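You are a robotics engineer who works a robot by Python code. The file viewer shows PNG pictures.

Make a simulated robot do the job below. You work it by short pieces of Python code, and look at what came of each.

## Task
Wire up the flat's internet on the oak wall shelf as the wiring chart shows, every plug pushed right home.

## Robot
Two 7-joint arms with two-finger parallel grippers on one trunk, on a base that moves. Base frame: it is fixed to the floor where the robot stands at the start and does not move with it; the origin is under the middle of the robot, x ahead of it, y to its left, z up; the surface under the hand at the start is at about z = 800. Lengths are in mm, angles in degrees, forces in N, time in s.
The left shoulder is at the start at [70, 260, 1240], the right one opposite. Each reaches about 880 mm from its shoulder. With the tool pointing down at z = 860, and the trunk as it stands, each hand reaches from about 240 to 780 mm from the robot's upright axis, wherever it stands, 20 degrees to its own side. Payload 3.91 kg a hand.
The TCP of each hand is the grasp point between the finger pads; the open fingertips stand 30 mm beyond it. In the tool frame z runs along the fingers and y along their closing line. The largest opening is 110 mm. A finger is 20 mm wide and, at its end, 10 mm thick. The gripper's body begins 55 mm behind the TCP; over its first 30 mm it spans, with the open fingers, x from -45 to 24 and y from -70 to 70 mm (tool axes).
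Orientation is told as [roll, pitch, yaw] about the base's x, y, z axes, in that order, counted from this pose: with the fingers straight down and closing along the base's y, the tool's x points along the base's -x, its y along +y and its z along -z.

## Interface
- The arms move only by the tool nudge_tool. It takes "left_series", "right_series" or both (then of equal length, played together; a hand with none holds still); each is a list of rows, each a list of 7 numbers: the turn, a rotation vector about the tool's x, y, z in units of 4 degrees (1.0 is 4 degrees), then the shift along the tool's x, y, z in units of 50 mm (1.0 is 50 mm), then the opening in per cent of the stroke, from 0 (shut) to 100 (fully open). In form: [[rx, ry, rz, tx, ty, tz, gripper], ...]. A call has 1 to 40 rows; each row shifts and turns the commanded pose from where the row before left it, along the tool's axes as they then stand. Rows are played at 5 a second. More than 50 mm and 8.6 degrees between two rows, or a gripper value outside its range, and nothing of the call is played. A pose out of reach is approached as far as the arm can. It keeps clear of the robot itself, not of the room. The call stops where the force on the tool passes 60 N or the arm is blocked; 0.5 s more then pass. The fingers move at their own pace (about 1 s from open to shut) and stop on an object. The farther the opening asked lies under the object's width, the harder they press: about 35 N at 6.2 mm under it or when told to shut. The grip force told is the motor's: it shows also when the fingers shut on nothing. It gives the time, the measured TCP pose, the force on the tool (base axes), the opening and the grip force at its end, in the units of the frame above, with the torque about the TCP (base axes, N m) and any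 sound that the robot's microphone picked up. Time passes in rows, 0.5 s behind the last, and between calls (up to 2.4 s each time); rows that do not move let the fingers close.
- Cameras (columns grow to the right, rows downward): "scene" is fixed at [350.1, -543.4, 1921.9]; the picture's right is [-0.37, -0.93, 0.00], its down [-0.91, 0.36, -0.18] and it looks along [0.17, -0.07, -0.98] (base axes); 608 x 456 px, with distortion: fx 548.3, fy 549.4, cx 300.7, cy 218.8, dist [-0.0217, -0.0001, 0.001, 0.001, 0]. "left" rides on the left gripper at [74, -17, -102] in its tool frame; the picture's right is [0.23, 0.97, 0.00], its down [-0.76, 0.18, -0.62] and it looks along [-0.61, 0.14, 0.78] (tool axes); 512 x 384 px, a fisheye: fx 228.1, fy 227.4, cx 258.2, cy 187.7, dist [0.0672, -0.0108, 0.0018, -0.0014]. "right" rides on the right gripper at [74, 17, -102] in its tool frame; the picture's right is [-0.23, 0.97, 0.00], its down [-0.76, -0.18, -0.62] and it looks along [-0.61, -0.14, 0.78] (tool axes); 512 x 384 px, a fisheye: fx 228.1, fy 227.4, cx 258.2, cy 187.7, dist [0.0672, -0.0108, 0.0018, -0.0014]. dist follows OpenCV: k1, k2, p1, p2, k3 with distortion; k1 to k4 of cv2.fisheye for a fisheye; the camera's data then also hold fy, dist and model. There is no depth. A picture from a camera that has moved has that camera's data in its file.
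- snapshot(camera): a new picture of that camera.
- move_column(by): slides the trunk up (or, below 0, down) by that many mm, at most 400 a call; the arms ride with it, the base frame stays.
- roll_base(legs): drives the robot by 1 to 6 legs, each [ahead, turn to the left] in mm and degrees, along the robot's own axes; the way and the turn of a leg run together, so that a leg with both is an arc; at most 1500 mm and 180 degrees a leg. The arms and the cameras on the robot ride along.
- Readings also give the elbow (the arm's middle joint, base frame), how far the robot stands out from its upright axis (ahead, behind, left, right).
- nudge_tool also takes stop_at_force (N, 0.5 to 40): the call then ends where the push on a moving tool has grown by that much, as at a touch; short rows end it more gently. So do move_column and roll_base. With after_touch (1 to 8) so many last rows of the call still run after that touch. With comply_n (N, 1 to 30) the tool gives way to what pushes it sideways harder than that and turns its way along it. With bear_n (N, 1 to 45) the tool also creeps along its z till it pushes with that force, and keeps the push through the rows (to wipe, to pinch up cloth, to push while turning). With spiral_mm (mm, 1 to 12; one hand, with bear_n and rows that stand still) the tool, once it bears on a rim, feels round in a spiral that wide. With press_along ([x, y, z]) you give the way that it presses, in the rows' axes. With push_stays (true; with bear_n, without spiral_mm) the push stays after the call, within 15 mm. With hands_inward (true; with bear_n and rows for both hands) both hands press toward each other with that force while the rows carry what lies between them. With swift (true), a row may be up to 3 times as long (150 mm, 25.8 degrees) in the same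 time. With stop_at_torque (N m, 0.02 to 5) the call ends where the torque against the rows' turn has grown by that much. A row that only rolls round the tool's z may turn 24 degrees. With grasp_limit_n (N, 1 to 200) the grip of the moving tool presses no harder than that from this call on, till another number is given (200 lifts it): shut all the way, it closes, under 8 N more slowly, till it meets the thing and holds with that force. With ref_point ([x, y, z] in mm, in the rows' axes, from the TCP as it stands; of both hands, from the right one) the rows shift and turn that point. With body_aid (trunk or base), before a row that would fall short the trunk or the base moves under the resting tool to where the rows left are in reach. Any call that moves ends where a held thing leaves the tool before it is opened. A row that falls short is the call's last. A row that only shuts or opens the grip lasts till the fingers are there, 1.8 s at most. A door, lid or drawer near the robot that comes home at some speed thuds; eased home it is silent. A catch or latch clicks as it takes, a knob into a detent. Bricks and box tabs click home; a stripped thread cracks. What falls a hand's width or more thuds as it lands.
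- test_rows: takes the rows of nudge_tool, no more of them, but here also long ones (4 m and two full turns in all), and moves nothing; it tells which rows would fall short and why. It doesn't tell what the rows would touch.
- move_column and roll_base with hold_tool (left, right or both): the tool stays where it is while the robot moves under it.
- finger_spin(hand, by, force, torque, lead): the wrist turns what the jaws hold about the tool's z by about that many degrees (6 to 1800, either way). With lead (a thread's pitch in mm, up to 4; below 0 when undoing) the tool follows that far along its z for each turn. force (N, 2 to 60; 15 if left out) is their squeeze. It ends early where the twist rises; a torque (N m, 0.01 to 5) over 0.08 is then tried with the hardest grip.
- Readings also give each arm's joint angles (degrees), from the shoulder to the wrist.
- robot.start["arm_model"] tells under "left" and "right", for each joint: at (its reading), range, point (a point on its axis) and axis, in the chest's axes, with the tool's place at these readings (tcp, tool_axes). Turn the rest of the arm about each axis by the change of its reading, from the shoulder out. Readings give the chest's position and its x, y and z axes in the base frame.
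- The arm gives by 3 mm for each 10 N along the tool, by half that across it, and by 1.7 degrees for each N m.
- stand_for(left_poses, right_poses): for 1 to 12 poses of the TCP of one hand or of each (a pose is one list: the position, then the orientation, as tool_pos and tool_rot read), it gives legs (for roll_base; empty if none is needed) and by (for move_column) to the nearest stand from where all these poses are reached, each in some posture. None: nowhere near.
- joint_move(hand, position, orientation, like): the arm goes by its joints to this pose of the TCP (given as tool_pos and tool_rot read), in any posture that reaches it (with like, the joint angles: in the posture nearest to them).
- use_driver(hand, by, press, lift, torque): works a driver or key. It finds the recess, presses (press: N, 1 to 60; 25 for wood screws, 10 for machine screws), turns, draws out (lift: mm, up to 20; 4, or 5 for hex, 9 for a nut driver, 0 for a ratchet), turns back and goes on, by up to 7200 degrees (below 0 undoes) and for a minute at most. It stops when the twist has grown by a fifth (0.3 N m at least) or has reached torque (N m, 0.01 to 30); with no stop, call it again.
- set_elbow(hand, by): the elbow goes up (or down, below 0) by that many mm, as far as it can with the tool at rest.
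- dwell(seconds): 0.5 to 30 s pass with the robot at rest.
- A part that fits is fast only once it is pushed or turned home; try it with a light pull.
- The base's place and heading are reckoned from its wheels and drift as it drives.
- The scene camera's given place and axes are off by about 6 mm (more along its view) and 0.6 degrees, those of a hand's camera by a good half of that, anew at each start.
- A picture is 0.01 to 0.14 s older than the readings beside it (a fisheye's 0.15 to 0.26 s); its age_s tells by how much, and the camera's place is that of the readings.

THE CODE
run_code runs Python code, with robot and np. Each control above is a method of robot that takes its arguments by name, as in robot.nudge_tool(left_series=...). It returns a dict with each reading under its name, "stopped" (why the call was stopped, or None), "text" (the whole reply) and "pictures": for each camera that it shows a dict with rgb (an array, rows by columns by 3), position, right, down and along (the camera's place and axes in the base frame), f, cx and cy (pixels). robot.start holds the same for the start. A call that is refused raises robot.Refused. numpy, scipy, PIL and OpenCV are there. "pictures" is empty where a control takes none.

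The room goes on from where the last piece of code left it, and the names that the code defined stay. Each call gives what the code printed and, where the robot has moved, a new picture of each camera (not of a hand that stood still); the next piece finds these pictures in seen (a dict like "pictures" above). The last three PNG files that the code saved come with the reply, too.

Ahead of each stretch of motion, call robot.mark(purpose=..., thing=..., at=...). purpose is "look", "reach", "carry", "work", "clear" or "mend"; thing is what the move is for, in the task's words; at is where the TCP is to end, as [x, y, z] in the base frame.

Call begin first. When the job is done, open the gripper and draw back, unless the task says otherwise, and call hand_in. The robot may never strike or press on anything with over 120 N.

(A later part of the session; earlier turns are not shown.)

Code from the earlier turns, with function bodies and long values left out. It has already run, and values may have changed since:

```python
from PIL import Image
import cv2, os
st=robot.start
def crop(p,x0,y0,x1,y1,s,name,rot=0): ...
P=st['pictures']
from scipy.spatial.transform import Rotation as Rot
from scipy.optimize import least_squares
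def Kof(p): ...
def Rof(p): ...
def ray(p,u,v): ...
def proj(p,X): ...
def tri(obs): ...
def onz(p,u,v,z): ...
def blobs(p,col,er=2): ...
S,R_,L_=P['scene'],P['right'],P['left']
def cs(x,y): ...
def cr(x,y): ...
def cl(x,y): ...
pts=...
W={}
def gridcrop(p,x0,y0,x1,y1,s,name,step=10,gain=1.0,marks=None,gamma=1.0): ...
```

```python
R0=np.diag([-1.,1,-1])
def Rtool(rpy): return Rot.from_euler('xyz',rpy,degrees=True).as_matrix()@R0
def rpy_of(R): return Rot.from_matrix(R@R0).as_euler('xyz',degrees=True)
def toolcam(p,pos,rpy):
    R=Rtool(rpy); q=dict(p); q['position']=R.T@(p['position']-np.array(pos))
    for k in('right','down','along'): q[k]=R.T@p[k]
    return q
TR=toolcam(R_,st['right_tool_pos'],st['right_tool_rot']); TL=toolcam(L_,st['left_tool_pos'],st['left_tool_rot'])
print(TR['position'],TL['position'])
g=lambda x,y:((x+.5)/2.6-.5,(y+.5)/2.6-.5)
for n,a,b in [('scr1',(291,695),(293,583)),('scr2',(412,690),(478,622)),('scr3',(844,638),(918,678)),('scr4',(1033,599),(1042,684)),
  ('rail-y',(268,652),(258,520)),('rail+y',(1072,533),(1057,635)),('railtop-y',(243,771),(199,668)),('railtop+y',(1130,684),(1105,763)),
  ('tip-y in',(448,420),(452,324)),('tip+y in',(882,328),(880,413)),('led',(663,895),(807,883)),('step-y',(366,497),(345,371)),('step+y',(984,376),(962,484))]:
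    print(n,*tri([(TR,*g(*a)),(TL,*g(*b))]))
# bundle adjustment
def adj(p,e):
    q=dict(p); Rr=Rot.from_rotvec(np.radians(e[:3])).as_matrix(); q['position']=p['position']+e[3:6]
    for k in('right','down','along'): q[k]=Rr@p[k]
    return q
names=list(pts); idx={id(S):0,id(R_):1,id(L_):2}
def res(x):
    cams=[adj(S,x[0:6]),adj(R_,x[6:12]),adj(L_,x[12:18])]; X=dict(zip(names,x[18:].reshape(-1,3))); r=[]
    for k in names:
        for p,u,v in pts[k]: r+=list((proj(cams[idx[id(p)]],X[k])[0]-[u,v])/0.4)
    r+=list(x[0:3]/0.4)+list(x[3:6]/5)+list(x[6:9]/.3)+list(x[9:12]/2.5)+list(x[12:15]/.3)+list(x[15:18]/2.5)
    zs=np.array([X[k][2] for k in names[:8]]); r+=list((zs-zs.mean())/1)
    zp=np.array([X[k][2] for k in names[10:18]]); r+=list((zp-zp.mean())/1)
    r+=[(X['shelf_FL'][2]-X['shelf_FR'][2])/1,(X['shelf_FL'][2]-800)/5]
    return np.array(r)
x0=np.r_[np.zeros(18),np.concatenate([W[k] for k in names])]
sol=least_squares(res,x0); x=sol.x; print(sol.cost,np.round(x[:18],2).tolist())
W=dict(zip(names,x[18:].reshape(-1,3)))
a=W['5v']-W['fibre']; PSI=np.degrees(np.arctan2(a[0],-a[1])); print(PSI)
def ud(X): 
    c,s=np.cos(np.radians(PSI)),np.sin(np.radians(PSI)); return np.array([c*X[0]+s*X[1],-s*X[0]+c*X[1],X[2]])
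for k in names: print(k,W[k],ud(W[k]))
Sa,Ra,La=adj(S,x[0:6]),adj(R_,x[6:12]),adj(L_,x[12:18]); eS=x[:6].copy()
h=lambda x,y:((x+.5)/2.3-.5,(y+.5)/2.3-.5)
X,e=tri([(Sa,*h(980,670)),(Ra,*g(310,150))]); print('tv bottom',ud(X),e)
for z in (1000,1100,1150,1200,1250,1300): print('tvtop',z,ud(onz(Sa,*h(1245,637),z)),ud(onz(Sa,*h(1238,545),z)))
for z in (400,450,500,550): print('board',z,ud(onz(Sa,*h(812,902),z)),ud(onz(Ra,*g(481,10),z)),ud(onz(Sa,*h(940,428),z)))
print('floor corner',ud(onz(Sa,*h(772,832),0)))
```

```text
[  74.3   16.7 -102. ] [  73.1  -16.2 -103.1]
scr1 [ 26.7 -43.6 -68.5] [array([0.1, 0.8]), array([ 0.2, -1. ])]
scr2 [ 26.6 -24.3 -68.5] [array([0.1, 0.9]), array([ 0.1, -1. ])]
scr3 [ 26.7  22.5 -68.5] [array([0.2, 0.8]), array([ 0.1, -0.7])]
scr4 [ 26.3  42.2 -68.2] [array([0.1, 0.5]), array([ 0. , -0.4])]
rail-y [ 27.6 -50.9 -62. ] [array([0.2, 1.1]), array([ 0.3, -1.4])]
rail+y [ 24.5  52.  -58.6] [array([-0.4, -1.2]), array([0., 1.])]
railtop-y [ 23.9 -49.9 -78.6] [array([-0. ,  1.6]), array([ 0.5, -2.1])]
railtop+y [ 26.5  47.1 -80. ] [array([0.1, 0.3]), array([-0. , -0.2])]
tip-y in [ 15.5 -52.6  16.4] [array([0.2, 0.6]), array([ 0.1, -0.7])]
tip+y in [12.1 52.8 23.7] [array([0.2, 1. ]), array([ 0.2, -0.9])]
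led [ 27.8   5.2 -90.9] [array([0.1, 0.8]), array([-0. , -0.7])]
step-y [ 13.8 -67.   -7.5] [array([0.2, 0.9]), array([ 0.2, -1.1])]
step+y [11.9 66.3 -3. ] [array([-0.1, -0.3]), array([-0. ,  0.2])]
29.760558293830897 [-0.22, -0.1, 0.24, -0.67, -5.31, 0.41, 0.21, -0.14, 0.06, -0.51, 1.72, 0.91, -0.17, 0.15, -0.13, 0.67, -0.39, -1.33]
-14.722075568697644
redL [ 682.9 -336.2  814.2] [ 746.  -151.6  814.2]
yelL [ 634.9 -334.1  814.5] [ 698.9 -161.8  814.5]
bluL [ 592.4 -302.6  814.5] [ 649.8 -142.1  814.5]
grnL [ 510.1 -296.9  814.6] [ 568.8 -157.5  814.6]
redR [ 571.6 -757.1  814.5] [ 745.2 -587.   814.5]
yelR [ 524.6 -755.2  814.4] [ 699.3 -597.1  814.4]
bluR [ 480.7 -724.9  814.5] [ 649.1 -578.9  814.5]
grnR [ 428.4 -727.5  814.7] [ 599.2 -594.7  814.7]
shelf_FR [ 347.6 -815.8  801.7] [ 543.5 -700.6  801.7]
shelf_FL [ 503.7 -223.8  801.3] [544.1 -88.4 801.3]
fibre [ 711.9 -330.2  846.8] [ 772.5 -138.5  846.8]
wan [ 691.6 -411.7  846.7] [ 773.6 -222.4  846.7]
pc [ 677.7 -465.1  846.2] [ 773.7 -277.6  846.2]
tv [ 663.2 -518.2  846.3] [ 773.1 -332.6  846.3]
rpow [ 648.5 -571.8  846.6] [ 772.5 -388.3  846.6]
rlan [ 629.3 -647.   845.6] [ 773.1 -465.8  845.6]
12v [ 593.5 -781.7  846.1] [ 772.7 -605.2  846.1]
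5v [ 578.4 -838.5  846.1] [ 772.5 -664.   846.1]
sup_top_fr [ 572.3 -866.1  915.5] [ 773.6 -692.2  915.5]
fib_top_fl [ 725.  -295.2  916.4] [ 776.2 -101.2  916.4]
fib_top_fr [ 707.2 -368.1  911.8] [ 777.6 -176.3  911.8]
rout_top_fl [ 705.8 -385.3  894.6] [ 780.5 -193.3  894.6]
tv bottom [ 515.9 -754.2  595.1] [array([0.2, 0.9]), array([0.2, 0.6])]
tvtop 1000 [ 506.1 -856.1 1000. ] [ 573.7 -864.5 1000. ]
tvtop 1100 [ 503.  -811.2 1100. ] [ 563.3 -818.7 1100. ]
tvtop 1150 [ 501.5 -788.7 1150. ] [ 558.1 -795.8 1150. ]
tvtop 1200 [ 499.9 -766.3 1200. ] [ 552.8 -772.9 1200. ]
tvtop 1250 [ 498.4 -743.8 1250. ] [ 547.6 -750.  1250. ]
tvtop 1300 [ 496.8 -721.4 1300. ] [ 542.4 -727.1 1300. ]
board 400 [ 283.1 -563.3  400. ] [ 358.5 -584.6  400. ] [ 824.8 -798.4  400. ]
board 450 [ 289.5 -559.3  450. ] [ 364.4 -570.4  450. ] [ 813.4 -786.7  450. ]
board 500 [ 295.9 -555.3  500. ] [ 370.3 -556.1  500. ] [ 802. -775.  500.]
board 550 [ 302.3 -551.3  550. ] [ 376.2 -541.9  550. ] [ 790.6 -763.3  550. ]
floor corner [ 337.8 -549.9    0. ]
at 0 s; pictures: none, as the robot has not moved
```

```python
AM=st['arm_model']
def rodr(a,t):
    K=np.array([[0,-a[2],a[1]],[a[2],0,-a[0]],[-a[1],a[0],0]]); return np.eye(3)+np.sin(t)*K+(1-np.cos(t))*K@K
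class Arm:
    def __init__(s,h):
        m=AM[h]; s.at=np.array(m['at']); s.rg=np.array(m['range']); s.pt=np.array(m['point']); s.ax=np.array(m['axis']); s.ax/=np.linalg.norm(s.ax,axis=1)[:,None]
        s.tcp=np.array(m['tcp']); s.R=Rot.from_matrix(np.array(m['tool_axes']).T).as_matrix()
    def fk(s,q):
        R=np.eye(3); t=np.zeros(3); P=[];A=[]
        for i in range(7):
            P.append(R@s.pt[i]+t); A.append(R@s.ax[i])
            Ri=rodr(s.ax[i],np.radians(q[i]-s.at[i])); t=t+R@(s.pt[i]-Ri@s.pt[i]); R=R@Ri
        return R@s.tcp+t,R@s.R,np.array(P),np.array(A)
    def ik(s,p,R,q0,it=60,k0=0.0):
        q=np.array(q0,float); mid=s.rg.mean(1); hw=(s.rg[:,1]-s.rg[:,0])/2
        for n in range(it):
            x,Rx,P,A=s.fk(q); e=np.r_[(p-x)/300,Rot.from_matrix(R@Rx.T).as_rotvec()]
            if np.abs(e).max()<1e-3 and (k0==0 or n>8): break
            J=np.r_[np.cross(A,x-P).T/300,A.T]; w=np.ones(7)
            for _ in range(2):
                Jw=J*w; Ji=Jw.T@np.linalg.inv(Jw@Jw.T+1e-3*np.eye(6)); dq=Ji@e
                if k0 and n<it-10: dq+=(np.diag(w)-Ji@Jw)@(-k0*((q-mid)/hw)**5)
                dq=np.degrees(dq); dq*=min(1,20/max(np.abs(dq).max(),1e-9))
                bad=((q<=s.rg[:,0]+1e-6)&(dq<0))|((q>=s.rg[:,1]-1e-6)&(dq>0))
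                if not bad.any(): break
                w[bad]=0
            q=np.clip(q+dq,s.rg[:,0],s.rg[:,1])
        x,Rx,P,A=s.fk(q); e=np.r_[(p-x)/300,Rot.from_matrix(R@Rx.T).as_rotvec()]
        return q,np.abs(e).max()<5e-3,P
ARM={h:Arm(h) for h in('left','right')}
Rz=lambda a:Rot.from_euler('z',a,degrees=True).as_matrix()
Ry=lambda a:Rot.from_euler('y',a,degrees=True).as_matrix()
Rx_=lambda a:Rot.from_euler('x',a,degrees=True).as_matrix()
# shelf frame (d,u,z): tool pose from plug point, yaw, pitch (lean toward tail), lean (away from the wall)
def spose(c,yaw,pitch=15,lean=0,back=23):
    R=Ry(-lean)@Rz(yaw)@Ry(-pitch)@R0
    return np.array(c,float)-R[:,2]*back,R
rng=np.random.default_rng(0)
def explore(h,p,R,stand,n=25):
    d,u,hd,z=stand; Rc=Rz(hd); c=np.array([d,u,z]); A=ARM[h]; out=[]
    for i in range(n):
        q,ok,Pj=A.ik(Rc.T@(p-c),Rc.T@R,rng.uniform(A.rg[:,0],A.rg[:,1]))
        if ok: out.append((q,Rc@Pj[3]+c))
    return out
stand=(190,-230,-12,1200)
for h,nm,c,yaw,lean in [('left','rL',(746,-152,808),90,18),('left','RP',(757,-388,846),0,0),('left','F',(757,-138,846),0,0),('left','RcP',(757,-521,846),0,0),('left','gL',(569,-158,808),90,0),
    ('right','rL',(746,-152,808),90,18),('right','rR',(746,-587,808),-90,18),('right','gR',(599,-595,808),-90,0),('right','WAN',(757,-222,846),0,0),('right','RL',(757,-466,846),0,0),('right','5V',(757,-664,846),0,0)]:
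    o=explore(h,*spose(c,yaw,15,lean),stand); o.sort(key=lambda a:a[1][2]); print(h,nm,len(o))
    for q,e in o[::max(1,len(o)//5)]: print('    ',np.round(q),np.round(e))
```

```text
left rL 2
     [  90.   11. -117.   98.  -81.  -19.  -76.] [ 690.  -24. 1185.]
     [  94.    8. -125.   99.  -74.  -15.  -73.] [ 689.  -40. 1211.]
left RP 6
     [  45.  -13.  -52.   73.   45. -110.   20.] [ 552. -154.  956.]
     [  47.  -13.  -56.   71.   55. -111.   12.] [ 558. -158.  964.]
     [ 82. -10. -91.  60. -84. -22. 171.] [ 648. -159. 1148.]
     [ 82. -10. -91.  60. -84. -22. 171.] [ 649. -159. 1148.]
     [ 82. -10. -92.  60. -84. -22. 171.] [ 649. -159. 1149.]
     [ 82. -10. -92.  60. -83. -21. 171.] [ 649. -159. 1150.]
left F 1
     [ 108.   18. -138.  110.  -47.  -12. -172.] [ 681.   28. 1291.]
left RcP 0
left gL 3
     [  89.    7. -116.  121.  -80.   -5.  -54.] [ 686.  -53. 1179.]
     [ 107.   -8. -143.  122.  -46.   -1.  -50.] [ 653. -135. 1283.]
     [ 109.  -11. -147.  122.  -40.   -0.  -50.] [ 642. -151. 1295.]
right rL 10
     [ 41. -23. -32.  61. -64. -77.   0.] [ 479. -391.  962.]
     [ 42. -23. -32.  61. -64. -77.   1.] [ 479. -391.  962.]
     [ 68. -15. -80.  60. -67. -32.  47.] [ 557. -441. 1071.]
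     [ 70. -15. -85.  61. -65. -29.  50.] [ 561. -442. 1082.]
     [  94.  -23. -129.   69.  -36.    0.   85.] [ 572. -403. 1202.]
right rR 11
     [  29.    3.   -8.   92.  -32. -103.  117.] [ 406. -556.  884.]
     [  31.   11.  -30.   93.   23. -103.   84.] [ 404. -599.  893.]
     [  34.   13.  -38.   91.   40. -104.   73.] [ 414. -610.  904.]
     [  35.   -8.   15.   83.  -84. -112.  148.] [ 448. -504.  909.]
     [  89.   21. -115.   87.  -67.  -23. -123.] [ 536. -682. 1181.]
     [  95.   18. -127.   89.  -59.  -18. -118.] [ 546. -664. 1211.]
right gR 2
     [  87.   28. -111.  107.  -84.  -14. -111.] [ 512. -719. 1173.]
     [  87.   28. -111.  107.  -84.  -14. -111.] [ 513. -719. 1173.]
right WAN 5
     [  37.  -23.  -37.   74.   -5. -103.   35.] [ 460. -384.  944.]
     [  42.  -23.  -53.   68.   49. -105.   -4.] [ 477. -382.  963.]
     [  42.  -23.  -53.   68.   49. -105.   -4.] [ 477. -382.  963.]
     [ 80. -18. -89.  56. -80. -23. 149.] [ 573. -428. 1141.]
     [ 82. -18. -94.  57. -78. -19. 152.] [ 574. -427. 1151.]
right RL 7
     [  32.   -7.  -17.   93.    5. -111.    1.] [ 434. -494.  898.]
     [  38.    1.  -36.   90.   45. -113.  -21.] [ 452. -539.  916.]
     [  34.  -20.   13.   89.  -55. -115.   34.] [ 452. -424.  922.]
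     [  34.  -20.   14.   89.  -55. -115.   35.] [ 452. -424.  922.]
     [ 79.  17. -86.  83. -80. -22. 141.] [ 544. -654. 1134.]
     [ 80.  17. -87.  84. -79. -21. 142.] [ 545. -654. 1137.]
     [  93.   15. -111.   88.  -62.   -9.  150.] [ 555. -644. 1208.]
right 5V 9
     [  36.   -1.   12.   87.   -6. -108.  -17.] [ 447. -553.  913.]
     [  36.    4.   -0.   86.   22. -109.  -34.] [ 442. -577.  914.]
     [  37.    6.   -5.   85.   33. -110.  -40.] [ 443. -587.  918.]
     [  38.   -3.   20.   86.  -24. -109.   -6.] [ 456. -540.  919.]
     [  38.   -4.   21.   85.  -27. -109.   -4.] [ 457. -539.  920.]
     [  46.   -9.   41.   78.  -68. -115.   22.] [ 491. -522.  953.]
     [ 70.  35. -64.  73. -84. -26. 108.] [ 468. -752. 1099.]
     [  96.  -19.  120.   81.   59.   -4. -164.] [ 582. -477. 1226.]
     [ 106.   27. -144.   85.  -34.    7.  139.] [ 504. -720. 1271.]
at 0 s; pictures: none, as the robot has not moved
```

```python
import time
def margin(h,q): 
    rg=ARM[h].rg; return np.minimum(q-rg[:,0],rg[:,1]-q)
POS=[('left','rL',(746,-152,808),90,18),('left','bL',(650,-142,808),90,0),('left','gL',(569,-158,808),90,0),('left','fwdL',(520,-160,840),90,0),('left','RP',(757,-388,846),0,0),('left','TV',(757,-333,846),0,0),('left','F',(757,-138,846),0,0),('left','RcP',(757,-521,846),0,0),
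    ('right','rL',(746,-152,808),90,18),('right','gL',(569,-158,808),90,0),('right','rR',(746,-587,808),-90,18),('right','gR',(599,-595,808),-90,0),('right','fwdR',(520,-595,840),-90,0),('right','WAN',(757,-222,846),0,0),('right','RL',(757,-466,846),0,0),('right','5V',(757,-664,846),0,0)]
def evalstand(stand,pitch=15,verbose=False):
    d,u,hd,z=stand; Rc=Rz(hd); c0=np.array([d,u,z]); out=[]
    for h,nm,c,yaw,lean in POS:
        p,R=spose(c,yaw,pitch,lean); q0=[35,5,-20,80,0,-85,(yaw if h=='left' else -yaw)]
        q,ok,Pj=ARM[h].ik(Rc.T@(p-c0),Rc.T@R,q0,it=40,k0=0.15)
        out.append(f"{h[0]}{nm}:{margin(h,q).min():.0f}" if ok else f"{h[0]}{nm}:X")
        if verbose: print(h,nm,ok,np.round(q),np.round(Rc@Pj[3]+c0))
    return ' '.join(out)
t=time.time()
for d,u in[(140,-300),(190,-240),(230,-240)]:
  for hd in(-10,-22):
    for z in(1240,1320,1400):
        print((d,u,hd,z),evalstand((d,u,hd,z)))
print(time.time()-t)
```

```text
(140, -300, -10, 1240) lrL:8 lbL:X lgL:X lfwdL:X lRP:12 lTV:11 lF:6 lRcP:X rrL:X rgL:X rrR:20 rgR:X rfwdR:X rWAN:X rRL:13 r5V:16
(140, -300, -10, 1320) lrL:21 lbL:2 lgL:X lfwdL:X lRP:11 lTV:16 lF:19 lRcP:X rrL:X rgL:0 rrR:26 rgR:8 rfwdR:X rWAN:X rRL:13 r5V:22
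(140, -300, -10, 1400) lrL:31 lbL:17 lgL:12 lfwdL:5 lRP:9 lTV:14 lF:24 lRcP:X rrL:X rgL:X rrR:22 rgR:22 rfwdR:12 rWAN:X rRL:13 r5V:23
(140, -300, -22, 1240) lrL:4 lbL:X lgL:X lfwdL:X lRP:7 lTV:5 lF:2 lRcP:10 rrL:X rgL:X rrR:15 rgR:X rfwdR:X rWAN:X rRL:2 r5V:13
(140, -300, -22, 1320) lrL:18 lbL:0 lgL:X lfwdL:X lRP:20 lTV:18 lF:16 lRcP:8 rrL:X rgL:X rrR:12 rgR:12 rfwdR:1 rWAN:X rRL:2 r5V:14
(140, -300, -22, 1400) lrL:33 lbL:15 lgL:12 lfwdL:5 lRP:19 lTV:23 lF:27 lRcP:4 rrL:X rgL:X rrR:X rgR:19 rfwdR:15 rWAN:X rRL:X r5V:X
(190, -240, -10, 1240) lrL:2 lbL:X lgL:X lfwdL:X lRP:8 lTV:9 lF:2 lRcP:X rrL:0 rgL:2 rrR:17 rgR:X rfwdR:X rWAN:2 rRL:10 r5V:11
(190, -240, -10, 1320) lrL:15 lbL:X lgL:X lfwdL:X lRP:7 lTV:14 lF:16 lRcP:X rrL:1 rgL:2 rrR:31 rgR:7 rfwdR:X rWAN:2 rRL:18 r5V:24
(190, -240, -10, 1400) lrL:30 lbL:13 lgL:10 lfwdL:2 lRP:4 lTV:11 lF:25 lRcP:X rrL:X rgL:1 rrR:30 rgR:21 rfwdR:14 rWAN:1 rRL:18 r5V:26
(190, -240, -22, 1240) lrL:X lbL:X lgL:X lfwdL:X lRP:5 lTV:3 lF:X lRcP:3 rrL:X rgL:X rrR:23 rgR:X rfwdR:X rWAN:X rRL:8 r5V:17
(190, -240, -22, 1320) lrL:12 lbL:X lgL:X lfwdL:X lRP:19 lTV:16 lF:14 lRcP:1 rrL:X rgL:X rrR:22 rgR:10 rfwdR:1 rWAN:X rRL:9 r5V:18
(190, -240, -22, 1400) lrL:27 lbL:11 lgL:9 lfwdL:3 lRP:16 lTV:22 lF:28 lRcP:X rrL:X rgL:0 rrR:19 rgR:24 rfwdR:15 rWAN:X rRL:10 r5V:20
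(230, -240, -10, 1240) lrL:X lbL:X lgL:X lfwdL:X lRP:8 lTV:5 lF:0 lRcP:X rrL:0 rgL:5 rrR:14 rgR:X rfwdR:X rWAN:6 rRL:6 r5V:7
(230, -240, -10, 1320) lrL:12 lbL:X lgL:X lfwdL:X lRP:9 lTV:16 lF:14 lRcP:X rrL:1 rgL:5 rrR:28 rgR:6 rfwdR:0 rWAN:6 rRL:19 r5V:20
(230, -240, -10, 1400) lrL:27 lbL:11 lgL:9 lfwdL:2 lRP:7 lTV:14 lF:27 lRcP:X rrL:1 rgL:4 rrR:33 rgR:20 rfwdR:14 rWAN:4 rRL:20 r5V:24
(230, -240, -22, 1240) lrL:X lbL:X lgL:X lfwdL:X lRP:2 lTV:0 lF:X lRcP:5 rrL:X rgL:0 rrR:19 rgR:X rfwdR:X rWAN:X rRL:11 r5V:13
(230, -240, -22, 1320) lrL:9 lbL:X lgL:X lfwdL:X lRP:15 lTV:13 lF:12 lRcP:2 rrL:X rgL:X rrR:26 rgR:8 rfwdR:0 rWAN:X rRL:12 r5V:18
(230, -240, -22, 1400) lrL:24 lbL:10 lgL:8 lfwdL:3 lRP:18 lTV:24 lF:27 lRcP:0 rrL:X rgL:0 rrR:24 rgR:22 rfwdR:14 rWAN:X rRL:12 r5V:20
5.344507694244385
at 0 s; pictures: none, as the robot has not moved
```

```python
POS=[('left','rL',(746,-152,808),90,18),('left','bL',(650,-142,808),90,0),('left','gL',(569,-158,808),90,0),('left','fwdL',(540,-160,850),70,0),('left','RP',(757,-388,846),0,0),('left','TV',(757,-333,846),0,0),('left','F',(757,-138,846),0,0),
    ('right','gL',(569,-158,808),90,0),('right','gL2',(600,-330,808),90,0),('right','rR',(746,-587,808),-90,18),('right','gR',(599,-595,808),-90,0),('right','fwdR',(540,-580,850),-70,0),('right','WAN',(757,-222,846),0,0),('right','preWAN',(700,-222,850),0,0),('right','RL',(757,-466,846),0,0),('right','5V',(757,-664,846),0,0)]
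for d,u in[(200,-240),(210,-200),(250,-200)]:
  for hd in(-6,-12):
    for z in(1350,1400):
        print((d,u,hd,z),evalstand((d,u,hd,z)))
print(evalstand((210,-220,-10,1380),15,True))
print(evalstand((210,-220,-10,1380),25,True))
```

```text
(200, -240, -6, 1350) lrL:22 lbL:5 lgL:1 lfwdL:X lRP:2 lTV:10 lF:22 rgL:4 rgL2:9 rrR:34 rgR:11 rfwdR:8 rWAN:6 rpreWAN:12 rRL:20 r5V:25
(200, -240, -6, 1400) lrL:27 lbL:14 lgL:10 lfwdL:5 lRP:1 lTV:8 lF:23 rgL:4 rgL2:8 rrR:33 rgR:20 rfwdR:17 rWAN:5 rpreWAN:11 rRL:20 r5V:26
(200, -240, -12, 1350) lrL:19 lbL:3 lgL:0 lfwdL:X lRP:9 lTV:15 lF:20 rgL:1 rgL2:7 rrR:31 rgR:12 rfwdR:8 rWAN:1 rpreWAN:6 rRL:17 r5V:23
(200, -240, -12, 1400) lrL:29 lbL:12 lgL:9 lfwdL:4 lRP:7 lTV:14 lF:26 rgL:1 rgL2:7 rrR:29 rgR:21 rfwdR:17 rWAN:0 rpreWAN:6 rRL:17 r5V:25
(210, -200, -6, 1350) lrL:21 lbL:4 lgL:0 lfwdL:X lRP:0 lTV:5 lF:22 rgL:7 rgL2:9 rrR:35 rgR:13 rfwdR:10 rWAN:11 rpreWAN:16 rRL:21 r5V:26
(210, -200, -6, 1400) lrL:23 lbL:14 lgL:9 lfwdL:4 lRP:X lTV:4 lF:22 rgL:7 rgL2:8 rrR:35 rgR:22 rfwdR:19 rWAN:10 rpreWAN:15 rRL:21 r5V:28
(210, -200, -12, 1350) lrL:18 lbL:3 lgL:0 lfwdL:X lRP:4 lTV:11 lF:20 rgL:5 rgL2:8 rrR:32 rgR:14 rfwdR:10 rWAN:6 rpreWAN:11 rRL:19 r5V:25
(210, -200, -12, 1400) lrL:28 lbL:12 lgL:8 lfwdL:3 lRP:2 lTV:9 lF:26 rgL:4 rgL2:8 rrR:31 rgR:23 rfwdR:19 rWAN:5 rpreWAN:11 rRL:19 r5V:27
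(250, -200, -6, 1350) lrL:17 lbL:2 lgL:X lfwdL:X lRP:0 lTV:8 lF:19 rgL:11 rgL2:11 rrR:33 rgR:13 rfwdR:11 rWAN:15 rpreWAN:19 rRL:22 r5V:23
(250, -200, -6, 1400) lrL:27 lbL:11 lgL:8 lfwdL:2 lRP:0 lTV:6 lF:25 rgL:9 rgL2:9 rrR:37 rgR:22 rfwdR:20 rWAN:14 rpreWAN:19 rRL:22 r5V:25
(250, -200, -12, 1350) lrL:14 lbL:1 lgL:X lfwdL:X lRP:6 lTV:14 lF:18 rgL:8 rgL2:10 rrR:34 rgR:13 rfwdR:10 rWAN:10 rpreWAN:15 rRL:20 r5V:23
(250, -200, -12, 1400) lrL:24 lbL:10 lgL:7 lfwdL:2 lRP:4 lTV:12 lF:27 rgL:8 rgL2:9 rrR:34 rgR:22 rfwdR:19 rWAN:9 rpreWAN:15 rRL:20 r5V:25
left rL True [ 23.   8. -54.  78.  31. -90. 122.] [ 489.   24. 1038.]
left bL True [  15.    7.  -46.   88.   24. -107.  119.] [ 444.   30. 1020.]
left gL True [  10.   10.  -56.   97.   23. -110.  131.] [ 415.   52. 1012.]
left fwdL True [  10.   14.  -61.  110.   13. -115.  126.] [ 413.   75. 1014.]
left RP True [ 33. -19. -42.  50.  16. -77.  40.] [ 504. -156. 1098.]
left TV True [ 27. -12. -42.  64.  19. -83.  34.] [ 493. -108. 1066.]
left F True [ 13.   3. -24.  91.  16. -89.  18.] [ 435.   14. 1017.]
right gL True [  2. -19. -37.  80.   7. -86. -69.] [ 294. -357. 1029.]
right gL2 True [  1. -15. -11.  91.   3. -95. -92.] [ 289. -391. 1017.]
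right rR True [ 20.  10. -24.  74.   8. -74.  97.] [ 375. -565. 1036.]
right gR True [  7.  14. -20.  93.   6. -97.  93.] [ 291. -581. 1017.]
right fwdR True [  -4.   19.  -21.  113.    6. -101.   77.] [ 221. -598. 1017.]
right WAN True [ 28. -18. -43.  58.   9. -78.  27.] [ 440. -387. 1078.]
right preWAN True [ 21. -12. -50.  74.  12. -85.  29.] [ 401. -412. 1048.]
right RL True [ 20.  -4. -13.  79.   0. -84.   3.] [ 392. -484. 1035.]
right 5V True [ 25.   2.  16.  70. -12. -82. -14.] [ 416. -545. 1052.]
lrL:25 lbL:8 lgL:5 lfwdL:0 lRP:4 lTV:11 lF:26 rgL:4 rgL2:8 rrR:33 rgR:18 rfwdR:14 rWAN:5 rpreWAN:11 rRL:19 r5V:25
left rL True [ 29.   6. -65.  69.  34. -97. 127.] [ 519.    0. 1055.]
left bL True [  21.    7.  -57.   81.   25. -112.  125.] [ 476.   18. 1032.]
left gL True [  11.    6.  -52.   91.   -0. -115.  149.] [ 418.   24. 1012.]
left fwdL False [   9.   13.  -59.  105.   -5. -115.  142.] [ 408.   72. 1013.]
left RP True [ 31. -16. -55.  55.  22. -74.  45.] [ 499. -135. 1083.]
left TV True [ 27.  -7. -54.  68.  24. -78.  41.] [ 494.  -81. 1057.]
left F True [ 11.  10. -34.  95.  18. -80.  26.] [ 428.   55. 1016.]
right gL True [ -2. -23. -19.  82. -20. -83. -62.] [ 277. -338. 1034.]
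right gL2 True [   2.  -23.    2.   90.   15.  -96. -115.] [ 300. -351. 1032.]
right rR True [ 25.  14. -44.  70.  18. -77. 105.] [ 398. -586. 1052.]
right gR True [ 13.  21. -39.  91.  11. -99. 105.] [ 314. -622. 1034.]
right fwdR True [   5.   31.  -44.  113.    8. -101.   98.] [ 254. -672. 1048.]
right WAN True [ 26. -12. -53.  65.  13. -72.  32.] [ 426. -415. 1061.]
right preWAN True [ 22.  -6. -62.  79.  17. -79.  36.] [ 398. -447. 1041.]
right RL True [ 14.  -1. -15.  85.  -0. -74.   5.] [ 358. -492. 1021.]
right 5V True [ 21.  -0.  22.  76. -18. -73. -14.] [ 391. -527. 1037.]
lrL:18 lbL:3 lgL:0 lfwdL:X lRP:7 lTV:16 lF:33 rgL:0 rgL2:0 rrR:37 rgR:16 rfwdR:14 rWAN:11 rpreWAN:17 rRL:22 r5V:23
at 0 s; pictures: none, as the robot has not moved
```

```python
for px in[(212,1046),(290,968),(380,936)]:
    print('base edge',[np.round(np.hypot(*(onz(Sa,(px[0]+.5)/2.3,(px[1]+.5)/2.3,z)[:2]))) for z in(50,150,300)])
STAND=(220,-225,-10,1390)
Rc=Rz(STAND[2]); c0=np.array([STAND[0],STAND[1],0])
pL,RL_=spose((746,-152,808),90,15,18,back=23+170)
pR,RR_=np.array([560,-500,1000.]),Ry(-15)@R0
goal={}
for h,p,R in[('left',pL,RL_),('right',pR,RR_)]:
    pr=Rc.T@(p-c0); Rr=Rc.T@R
    q,ok,Pj=ARM[h].ik(pr-[0,0,1390],Rr,[35,5,-20,80,0,-85,90 if h=='left' else 0],it=60,k0=.15)
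    goal[h]=(pr,Rr,q); print(h,p,pr,rpy_of(Rr),ok,q,Pj[3]+[0,0,1390])
```

```text
base edge [np.float64(306.0), np.float64(282.0), np.float64(256.0)]
base edge [np.float64(280.0), np.float64(276.0), np.float64(277.0)]
base edge [np.float64(264.0), np.float64(274.0), np.float64(294.0)]
left [ 688.4 -202.   985.3] [457.3 104.  985.3] [-18.6 -14.2 104.7] False [  19.1    7.4  -42.7  106.7  -11.3 -115.   152.7] [ 215.2  288.3 1040.4]
right [ 560. -500. 1000.] [ 382.6 -211.8 1000. ] [ -0. -15.  10.] True [  -2.5    4.6  -13.4  132.9    6.9 -114.5   -1.8] [  83.4 -283.4 1011.4]
at 0 s; pictures: none, as the robot has not moved
```

```python
print(evalstand((220,-225,-10,1410),12,True))
for zc in(1400,1420):
  for h,p,R in[('left',*spose((746,-152,808),90,12,20,back=23+130)),('left',*spose((746,-152,808),90,12,20,back=23+150)),('left',*spose((730,-152,808),75,10,25,back=23+150)),('right',np.array([560,-500,960.]),Ry(-25)@R0),('right',np.array([580,-490,960.]),Ry(-25)@R0)]:
    pr=Rc.T@(p-c0); Rr=Rc.T@R
    q,ok,Pj=ARM[h].ik(pr-[0,0,zc],Rr,[35,5,-20,80,0,-85,90 if h=='left' else 0],it=60,k0=.15)
    print(zc,h,p,pr,rpy_of(Rr),ok,q,Pj[3]+[0,0,zc])
```

```text
left rL True [ 18.   7. -49.  76.  29. -83. 119.] [ 473.   18. 1057.]
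left bL True [  11.    6.  -41.   86.   24. -100.  116.] [ 429.   24. 1042.]
left gL True [   6.   10.  -53.   95.   24. -103.  127.] [ 398.   51. 1037.]
left fwdL True [   7.   15.  -61.  108.   18. -108.  122.] [ 404.   82. 1042.]
left RP True [ 32. -21. -39.  44.  14. -74.  40.] [ 511. -166. 1130.]
left TV True [ 26. -14. -38.  59.  17. -80.  33.] [ 495. -118. 1095.]
left F True [ 11.   1. -20.  87.  14. -87.  16.] [ 436.   -1. 1045.]
right gL True [  3. -18. -41.  74.   7. -82. -65.] [ 310. -368. 1058.]
right gL2 True [  1. -13. -16.  87.   3. -90. -87.] [ 292. -410. 1043.]
right rR True [ 18.   8. -19.  71.   5. -69.  95.] [ 376. -557. 1060.]
right gR True [  4.  11. -16.  90.   5. -92.  91.] [ 290. -568. 1041.]
right fwdR True [ -6.  15. -16. 109.   6. -96.  73.] [ 217. -579. 1041.]
right WAN True [ 28. -20. -41.  51.   8. -74.  27.] [ 453. -381. 1114.]
right preWAN True [ 20. -14. -48.  68.  11. -82.  29.] [ 407. -405. 1079.]
right RL True [ 20.  -4. -13.  74.   0. -82.   4.] [ 403. -487. 1065.]
right 5V True [ 25.   3.  14.  65. -11. -79. -13.] [ 424. -555. 1082.]
lrL:30 lbL:15 lgL:12 lfwdL:7 lRP:2 lTV:9 lF:24 rgL:5 rgL2:10 rrR:31 rgR:23 rfwdR:19 rWAN:3 rpreWAN:9 rRL:19 r5V:26
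1400 left [ 694.8 -183.8  948.6] [460.4 123.  948.6] [-20.4 -11.3 104.2] True [  27.    15.3  -64.3  104.    24.4 -109.7  138.2] [ 250.8  333.  1074.2]
1400 left [ 688.1 -188.   967. ] [454.6 117.8 967. ] [-20.4 -11.3 104.2] True [  27.9   15.   -64.3  107.    22.4 -113.3  140.3] [ 256.1  331.6 1076.9]
1400 left [ 651.  -181.   959.1] [416.8 118.1 959.1] [-25.  -15.4  90.6] True [  28.5   20.7  -74.5  114.6   13.2 -109.5  145.3] [ 251.1  366.4 1083.7]
1400 right [ 560. -500.  960.] [ 382.6 -211.8  960. ] [ -0. -25.  10.] True [-12.4   4.5 -12.4 129.1   8.9 -91.   -5.4] [  18.2 -282.9 1024.7]
1400 right [ 580. -490.  960.] [ 400.5 -198.5  960. ] [ -0. -25.  10.] True [ -8.9   5.5 -15.2 126.4   6.9 -91.5  -0.4] [  41.  -288.2 1022.6]
1420 left [ 694.8 -183.8  948.6] [460.4 123.  948.6] [-20.4 -11.3 104.2] True [  26.1   15.   -65.4  101.    26.5 -106.4  137.1] [ 245.6  331.4 1091. ]
1420 left [ 688.1 -188.   967. ] [454.6 117.8 967. ] [-20.4 -11.3 104.2] True [  27.1   15.1  -65.7  104.2   24.4 -110.   139.5] [ 251.1  331.6 1094.1]
1420 left [ 651.  -181.   959.1] [416.8 118.1 959.1] [-25.  -15.4  90.6] True [  28.8   21.   -77.5  111.7   16.  -106.3  145.3] [ 251.3  367.9 1104.3]
1420 right [ 560. -500.  960.] [ 382.6 -211.8  960. ] [ -0. -25.  10.] True [-13.8   2.7 -10.8 126.    8.4 -86.9  -7.3] [   9.2 -272.3 1045.5]
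1420 right [ 580. -490.  960.] [ 400.5 -198.5  960. ] [ -0. -25.  10.] True [-10.2   4.6 -14.2 123.4   6.4 -87.5  -1.2] [  32.5 -283.  1043. ]
at 0 s; pictures: none, as the robot has not moved
```

```python
STAND=(220,-225,-10,1400)
goal={}
for h,p,R in[('left',*spose((746,-152,808),90,12,20,back=23+130)),('right',np.array([565,-500,965.]),Ry(-25)@R0)]:
    pr=Rc.T@(p-c0); Rr=Rc.T@R
    q,ok,Pj=ARM[h].ik(pr-[0,0,1400],Rr,[35,5,-20,80,0,-85,90 if h=='left' else 0],it=60,k0=.15)
    goal[h]=(pr,Rr,q)
robot.mark(purpose='reach',thing='red cable plug',at=goal['left'][0].round().tolist())
r=robot.move_column(by=160); print(r['text'])
r=robot.joint_move(hand='left',position=goal['left'][0].tolist(),orientation=rpy_of(goal['left'][1]).tolist(),like=goal['left'][2].tolist()); print(r['text'])
```

```text
time_s: 2.5
left_tool_pos: [455.1, -33.9, 1292.9]
left_tool_rot: [0.1, 0.1, 0.0]
left_wrist_force: [-0.5, -0.7, 0.3]
left_ft_torque: [-0.05, 0.0, -0.01]
left_gripper_width: 110.0
left_gripper_force: 0.0
left_joint angles: [133.1, -7.1, -118.3, 97.3, -50.1, 38.3, -162.6]
left_elbow: [352.3, 184.8, 1642.6]
right_tool_pos: [438.7, -455.6, 1346.2]
right_tool_rot: [0.0, -0.1, 0.0]
right_wrist_force: [-0.5, 0.0, -0.3]
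right_ft_torque: [0.0, 0.03, 0.01]
right_gripper_width: 110.2
right_gripper_force: 0.2
right_joint angles: [-20.7, 136.3, 21.1, 108.7, -67.0, 37.6, 134.0]
right_elbow: [195.5, -515.3, 1651.9]
trunk travel left (down, up): [-910.0, 30.0]
robot x, y, heading: [-1.4, -3.8, 0.1]
stands out: [507.0, 284.0, 323.0, 597.0]
chest position: [0.8, 0.2, 1397.6]
chest axes: [[1.0, 0.0, -0.0004], [0.0, 1.0, 0.0004], [0.0004, -0.0004, 1.0]]
time_s: 8.6
left_tool_pos: [461.3, 122.7, 948.8]
left_tool_rot: [-20.6, -11.3, 104.1]
left_wrist_force: [0.1, 0.6, -0.8]
left_ft_torque: [-0.01, -0.02, 0.01]
left_gripper_width: 110.0
left_gripper_force: 0.0
left_joint angles: [27.2, 15.5, -64.8, 104.3, 24.7, -109.8, 138.3]
left_elbow: [253.4, 335.3, 1073.7]
right_tool_pos: [438.3, -456.8, 1346.3]
right_tool_rot: [0.0, -0.1, 0.0]
right_wrist_force: [-0.4, -1.0, 0.2]
right_ft_torque: [-0.01, -0.01, 0.01]
right_gripper_width: 110.2
right_gripper_force: 0.1
right_joint angles: [-20.8, 136.3, 21.2, 108.8, -67.0, 37.4, 134.1]
right_elbow: [195.4, -513.1, 1651.2]
trunk travel left (down, up): [-910.0, 30.0]
robot x, y, heading: [-1.4, -3.8, 0.1]
stands out: [532.0, 284.0, 402.0, 597.0]
chest position: [1.3, 0.3, 1399.6]
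chest axes: [[1.0, 0.0, -0.0001], [0.0, 1.0, 0.0002], [0.0001, -0.0002, 1.0]]
at 9 s; pictures: scene, right, left
```

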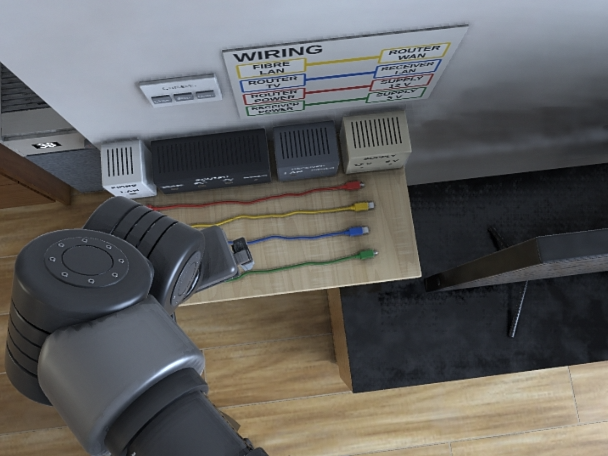

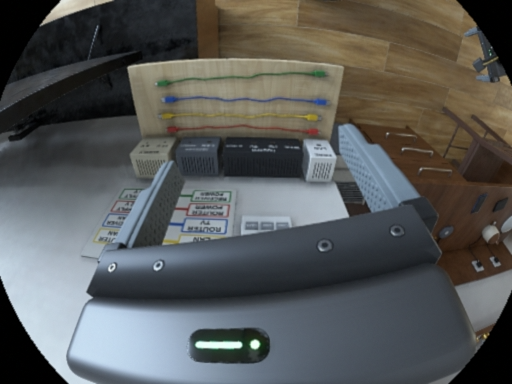

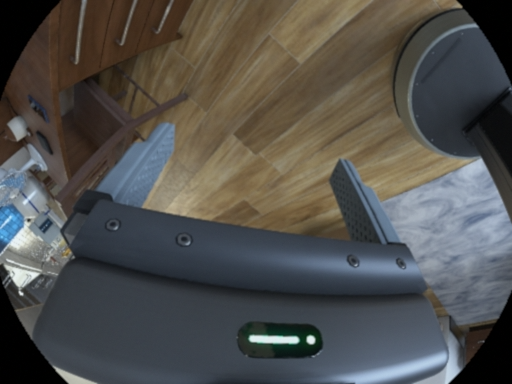

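```python
V1=dict(seen)
robot.mark(purpose='reach',thing='blue cable plug',at=goal['right'][0].round().tolist())
r=robot.joint_move(hand='right',position=goal['right'][0].tolist(),orientation=rpy_of(goal['right'][1]).tolist(),like=goal['right'][2].tolist()); print(r['text'])
```

```text
time_s: 13.6
left_tool_pos: [461.7, 122.7, 948.8]
left_tool_rot: [-20.7, -11.2, 104.1]
left_wrist_force: [0.8, 0.1, 0.2]
left_ft_torque: [-0.05, -0.01, 0.02]
left_gripper_width: 110.0
left_gripper_force: 0.1
left_joint angles: [27.2, 15.4, -64.8, 104.2, 24.7, -109.7, 138.3]
left_elbow: [254.4, 335.1, 1073.7]
right_tool_pos: [388.4, -210.9, 965.5]
right_tool_rot: [0.3, -25.0, 9.7]
right_wrist_force: [0.1, 0.0, 0.2]
right_ft_torque: [0.0, -0.03, 0.03]
right_gripper_width: 110.2
right_gripper_force: 0.1
right_joint angles: [-11.4, 4.0, -12.1, 129.2, 8.3, -92.3, -5.0]
right_elbow: [24.7, -280.1, 1024.0]
trunk travel left (down, up): [-910.0, 30.0]
robot x, y, heading: [-1.4, -3.8, 0.1]
stands out: [532.0, 284.0, 402.0, 340.0]
chest position: [1.5, 0.5, 1399.8]
chest axes: [[1.0, 0.0, -0.0002], [0.0, 1.0, 0.0], [0.0002, 0.0, 1.0]]
at 14 s; pictures: scene, right
```

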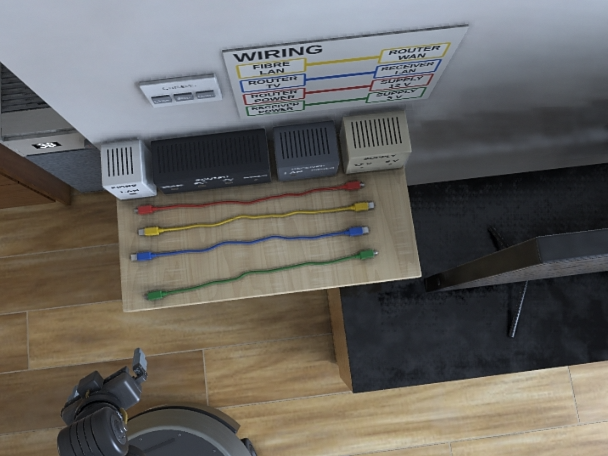

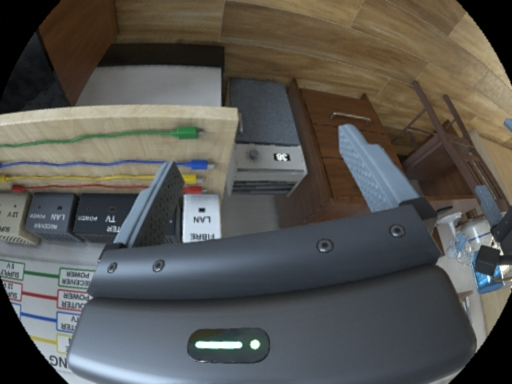

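```python
V2=dict(seen)
gridcrop(V2['right'],140,100,250,245,9,'a.png',10)
gridcrop(V2['scene'],40,330,380,456,4,'b.png',10,gamma=.7)
gridcrop(V2['scene'],95,105,430,320,4.2,'c.png',10,gamma=.8)
for px in[(254,452),(247,438),(238,422),(210,407)]:
    print('base edge',[(np.round(np.hypot(*(onz(Sa,*px,z)[:2])))) for z in(50,150,300)],onz(Sa,*px,120))
```

```text
base edge [np.float64(266.0), np.float64(283.0), np.float64(310.0)] [  37.  -275.3  120. ]
base edge [np.float64(269.0), np.float64(288.0), np.float64(317.0)] [  83.5 -269.5  120. ]
base edge [np.float64(281.0), np.float64(300.0), np.float64(330.0)] [ 138.4 -260.   120. ]
base edge [np.float64(274.0), np.float64(293.0), np.float64(322.0)] [ 212.7 -193.5  120. ]
at 14 s; pictures: a.png, b.png, c.png
```

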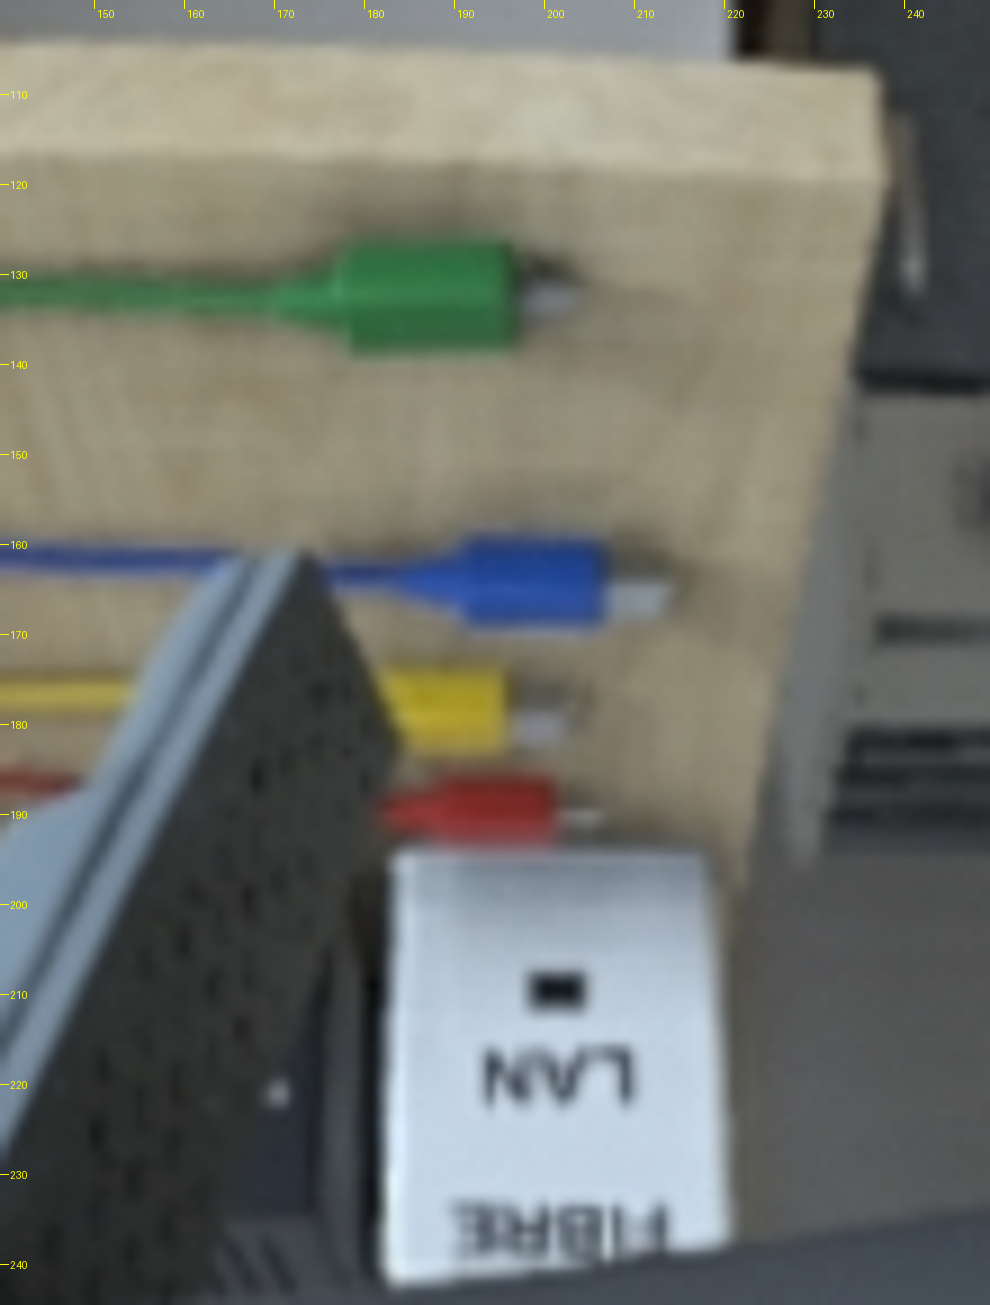

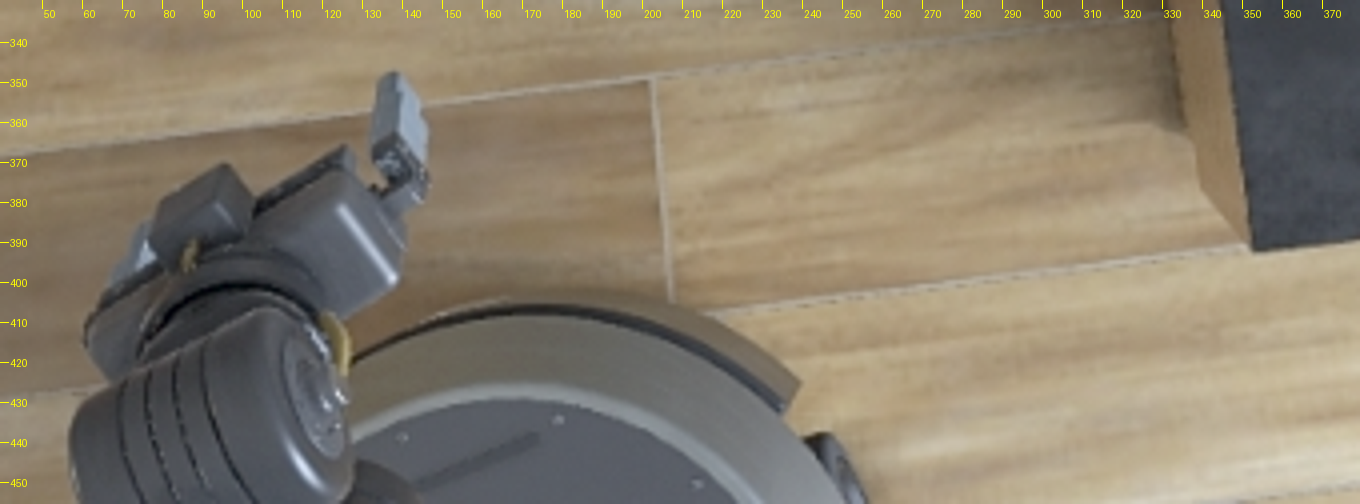

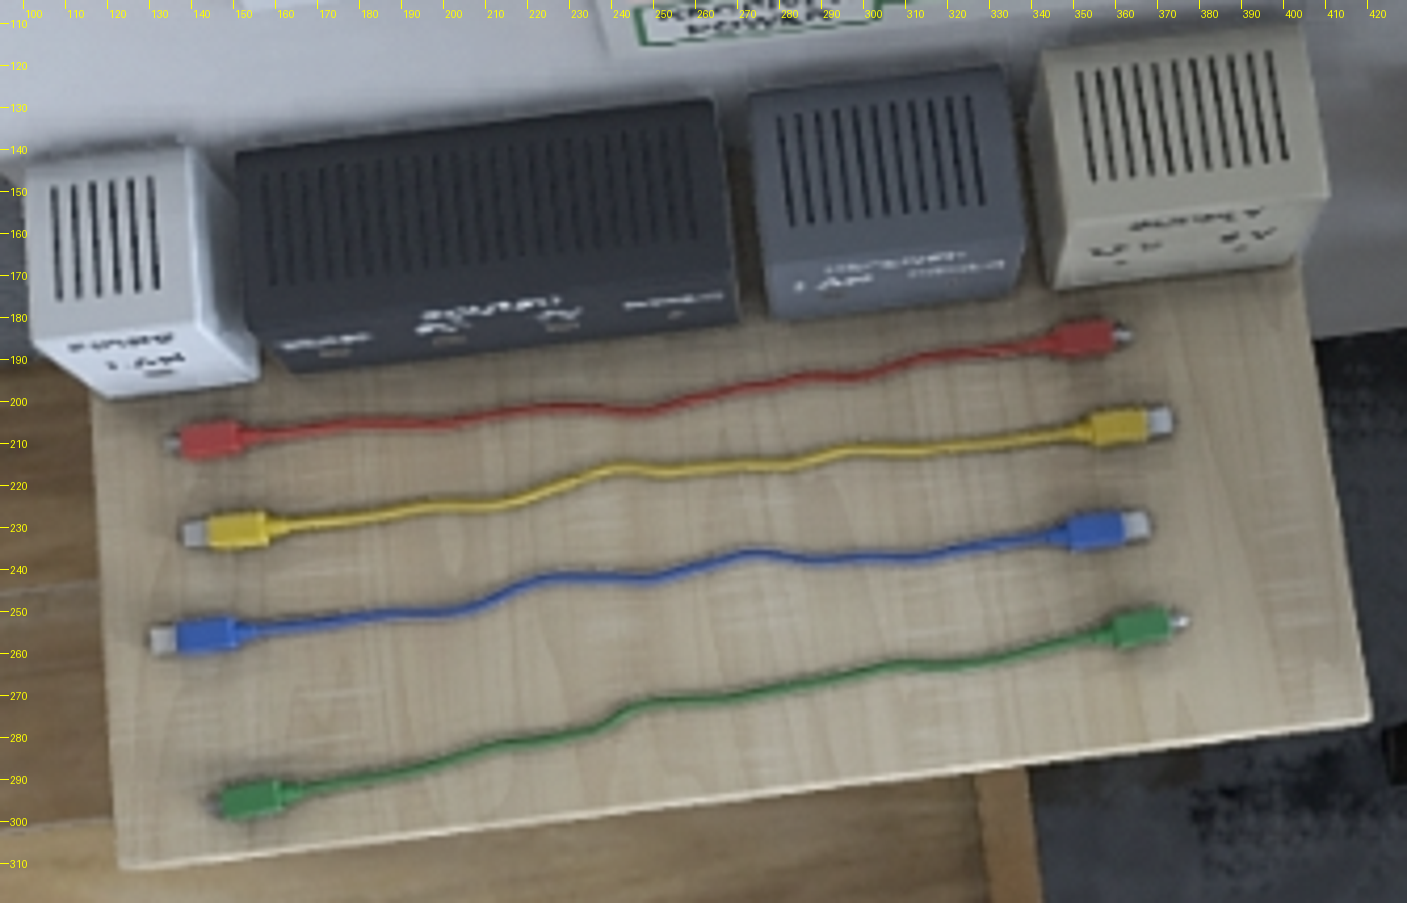

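```python
robot.mark(purpose='reach',thing='red cable plug',at=(Rz(PSI)@np.array([695,-184,949.])).round().tolist())
r=robot.roll_base(legs=[[0,-65],[250,0],[70,40]]); print(r['text'])
```

```text
time_s: 20.3
left_tool_pos: [614.7, -385.9, 949.3]
left_tool_rot: [-20.4, -11.3, 77.3]
left_wrist_force: [-0.9, 0.5, -0.6]
left_ft_torque: [0.02, -0.03, -0.01]
left_gripper_width: 110.0
left_gripper_force: 0.2
left_joint angles: [27.1, 15.4, -64.6, 104.2, 24.7, -109.8, 138.1]
left_elbow: [523.6, -107.8, 1071.3]
right_tool_pos: [399.2, -649.9, 964.9]
right_tool_rot: [0.0, -24.7, -16.5]
right_wrist_force: [0.2, -0.4, 0.2]
right_ft_torque: [0.04, 0.01, -0.01]
right_gripper_width: 110.2
right_gripper_force: 0.0
right_joint angles: [-11.3, 4.0, -12.0, 129.2, 8.3, -92.7, -5.6]
right_elbow: [47.9, -549.5, 1021.0]
trunk travel left (down, up): [-909.0, 31.0]
robot x, y, heading: [147.7, -288.3, -26.8]
stands out: [531.0, 284.0, 402.0, 340.0]
chest position: [148.3, -288.7, 1399.2]
chest axes: [[0.8928, -0.4504, 0.0005], [0.4504, 0.8928, 0.0005], [-0.0006, -0.0002, 1.0]]
at 20 s; pictures: scene, right, left
```

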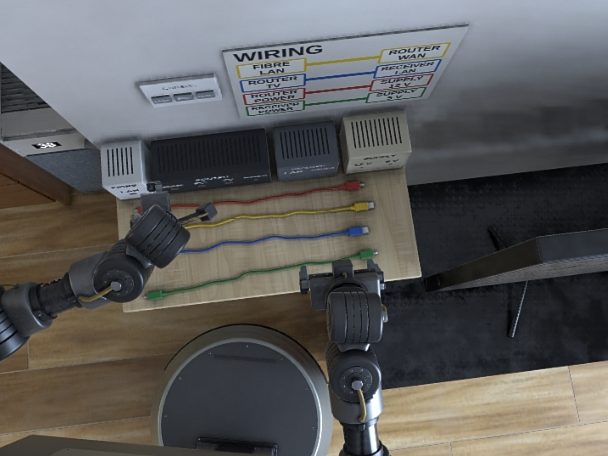

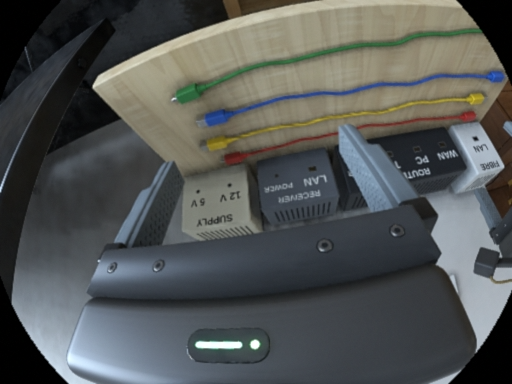

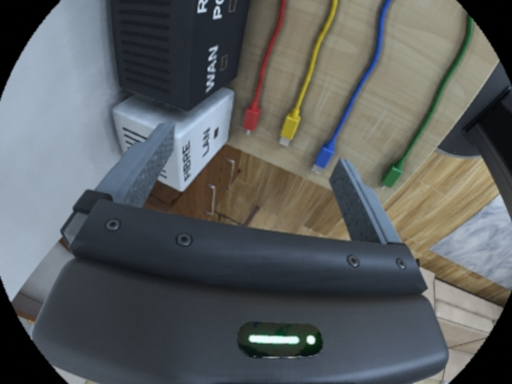

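```python
V3=dict(seen); r3=r
gridcrop(V3['left'],170,0,350,200,7,'a.png',10,gamma=.7)
gridcrop(V3['right'],160,75,350,245,7,'b.png',10,gamma=.7)
gridcrop(V3['right'],370,60,512,200,8,'c.png',10,gamma=.7)
```

```text
at 20 s; pictures: a.png, b.png, c.png
```

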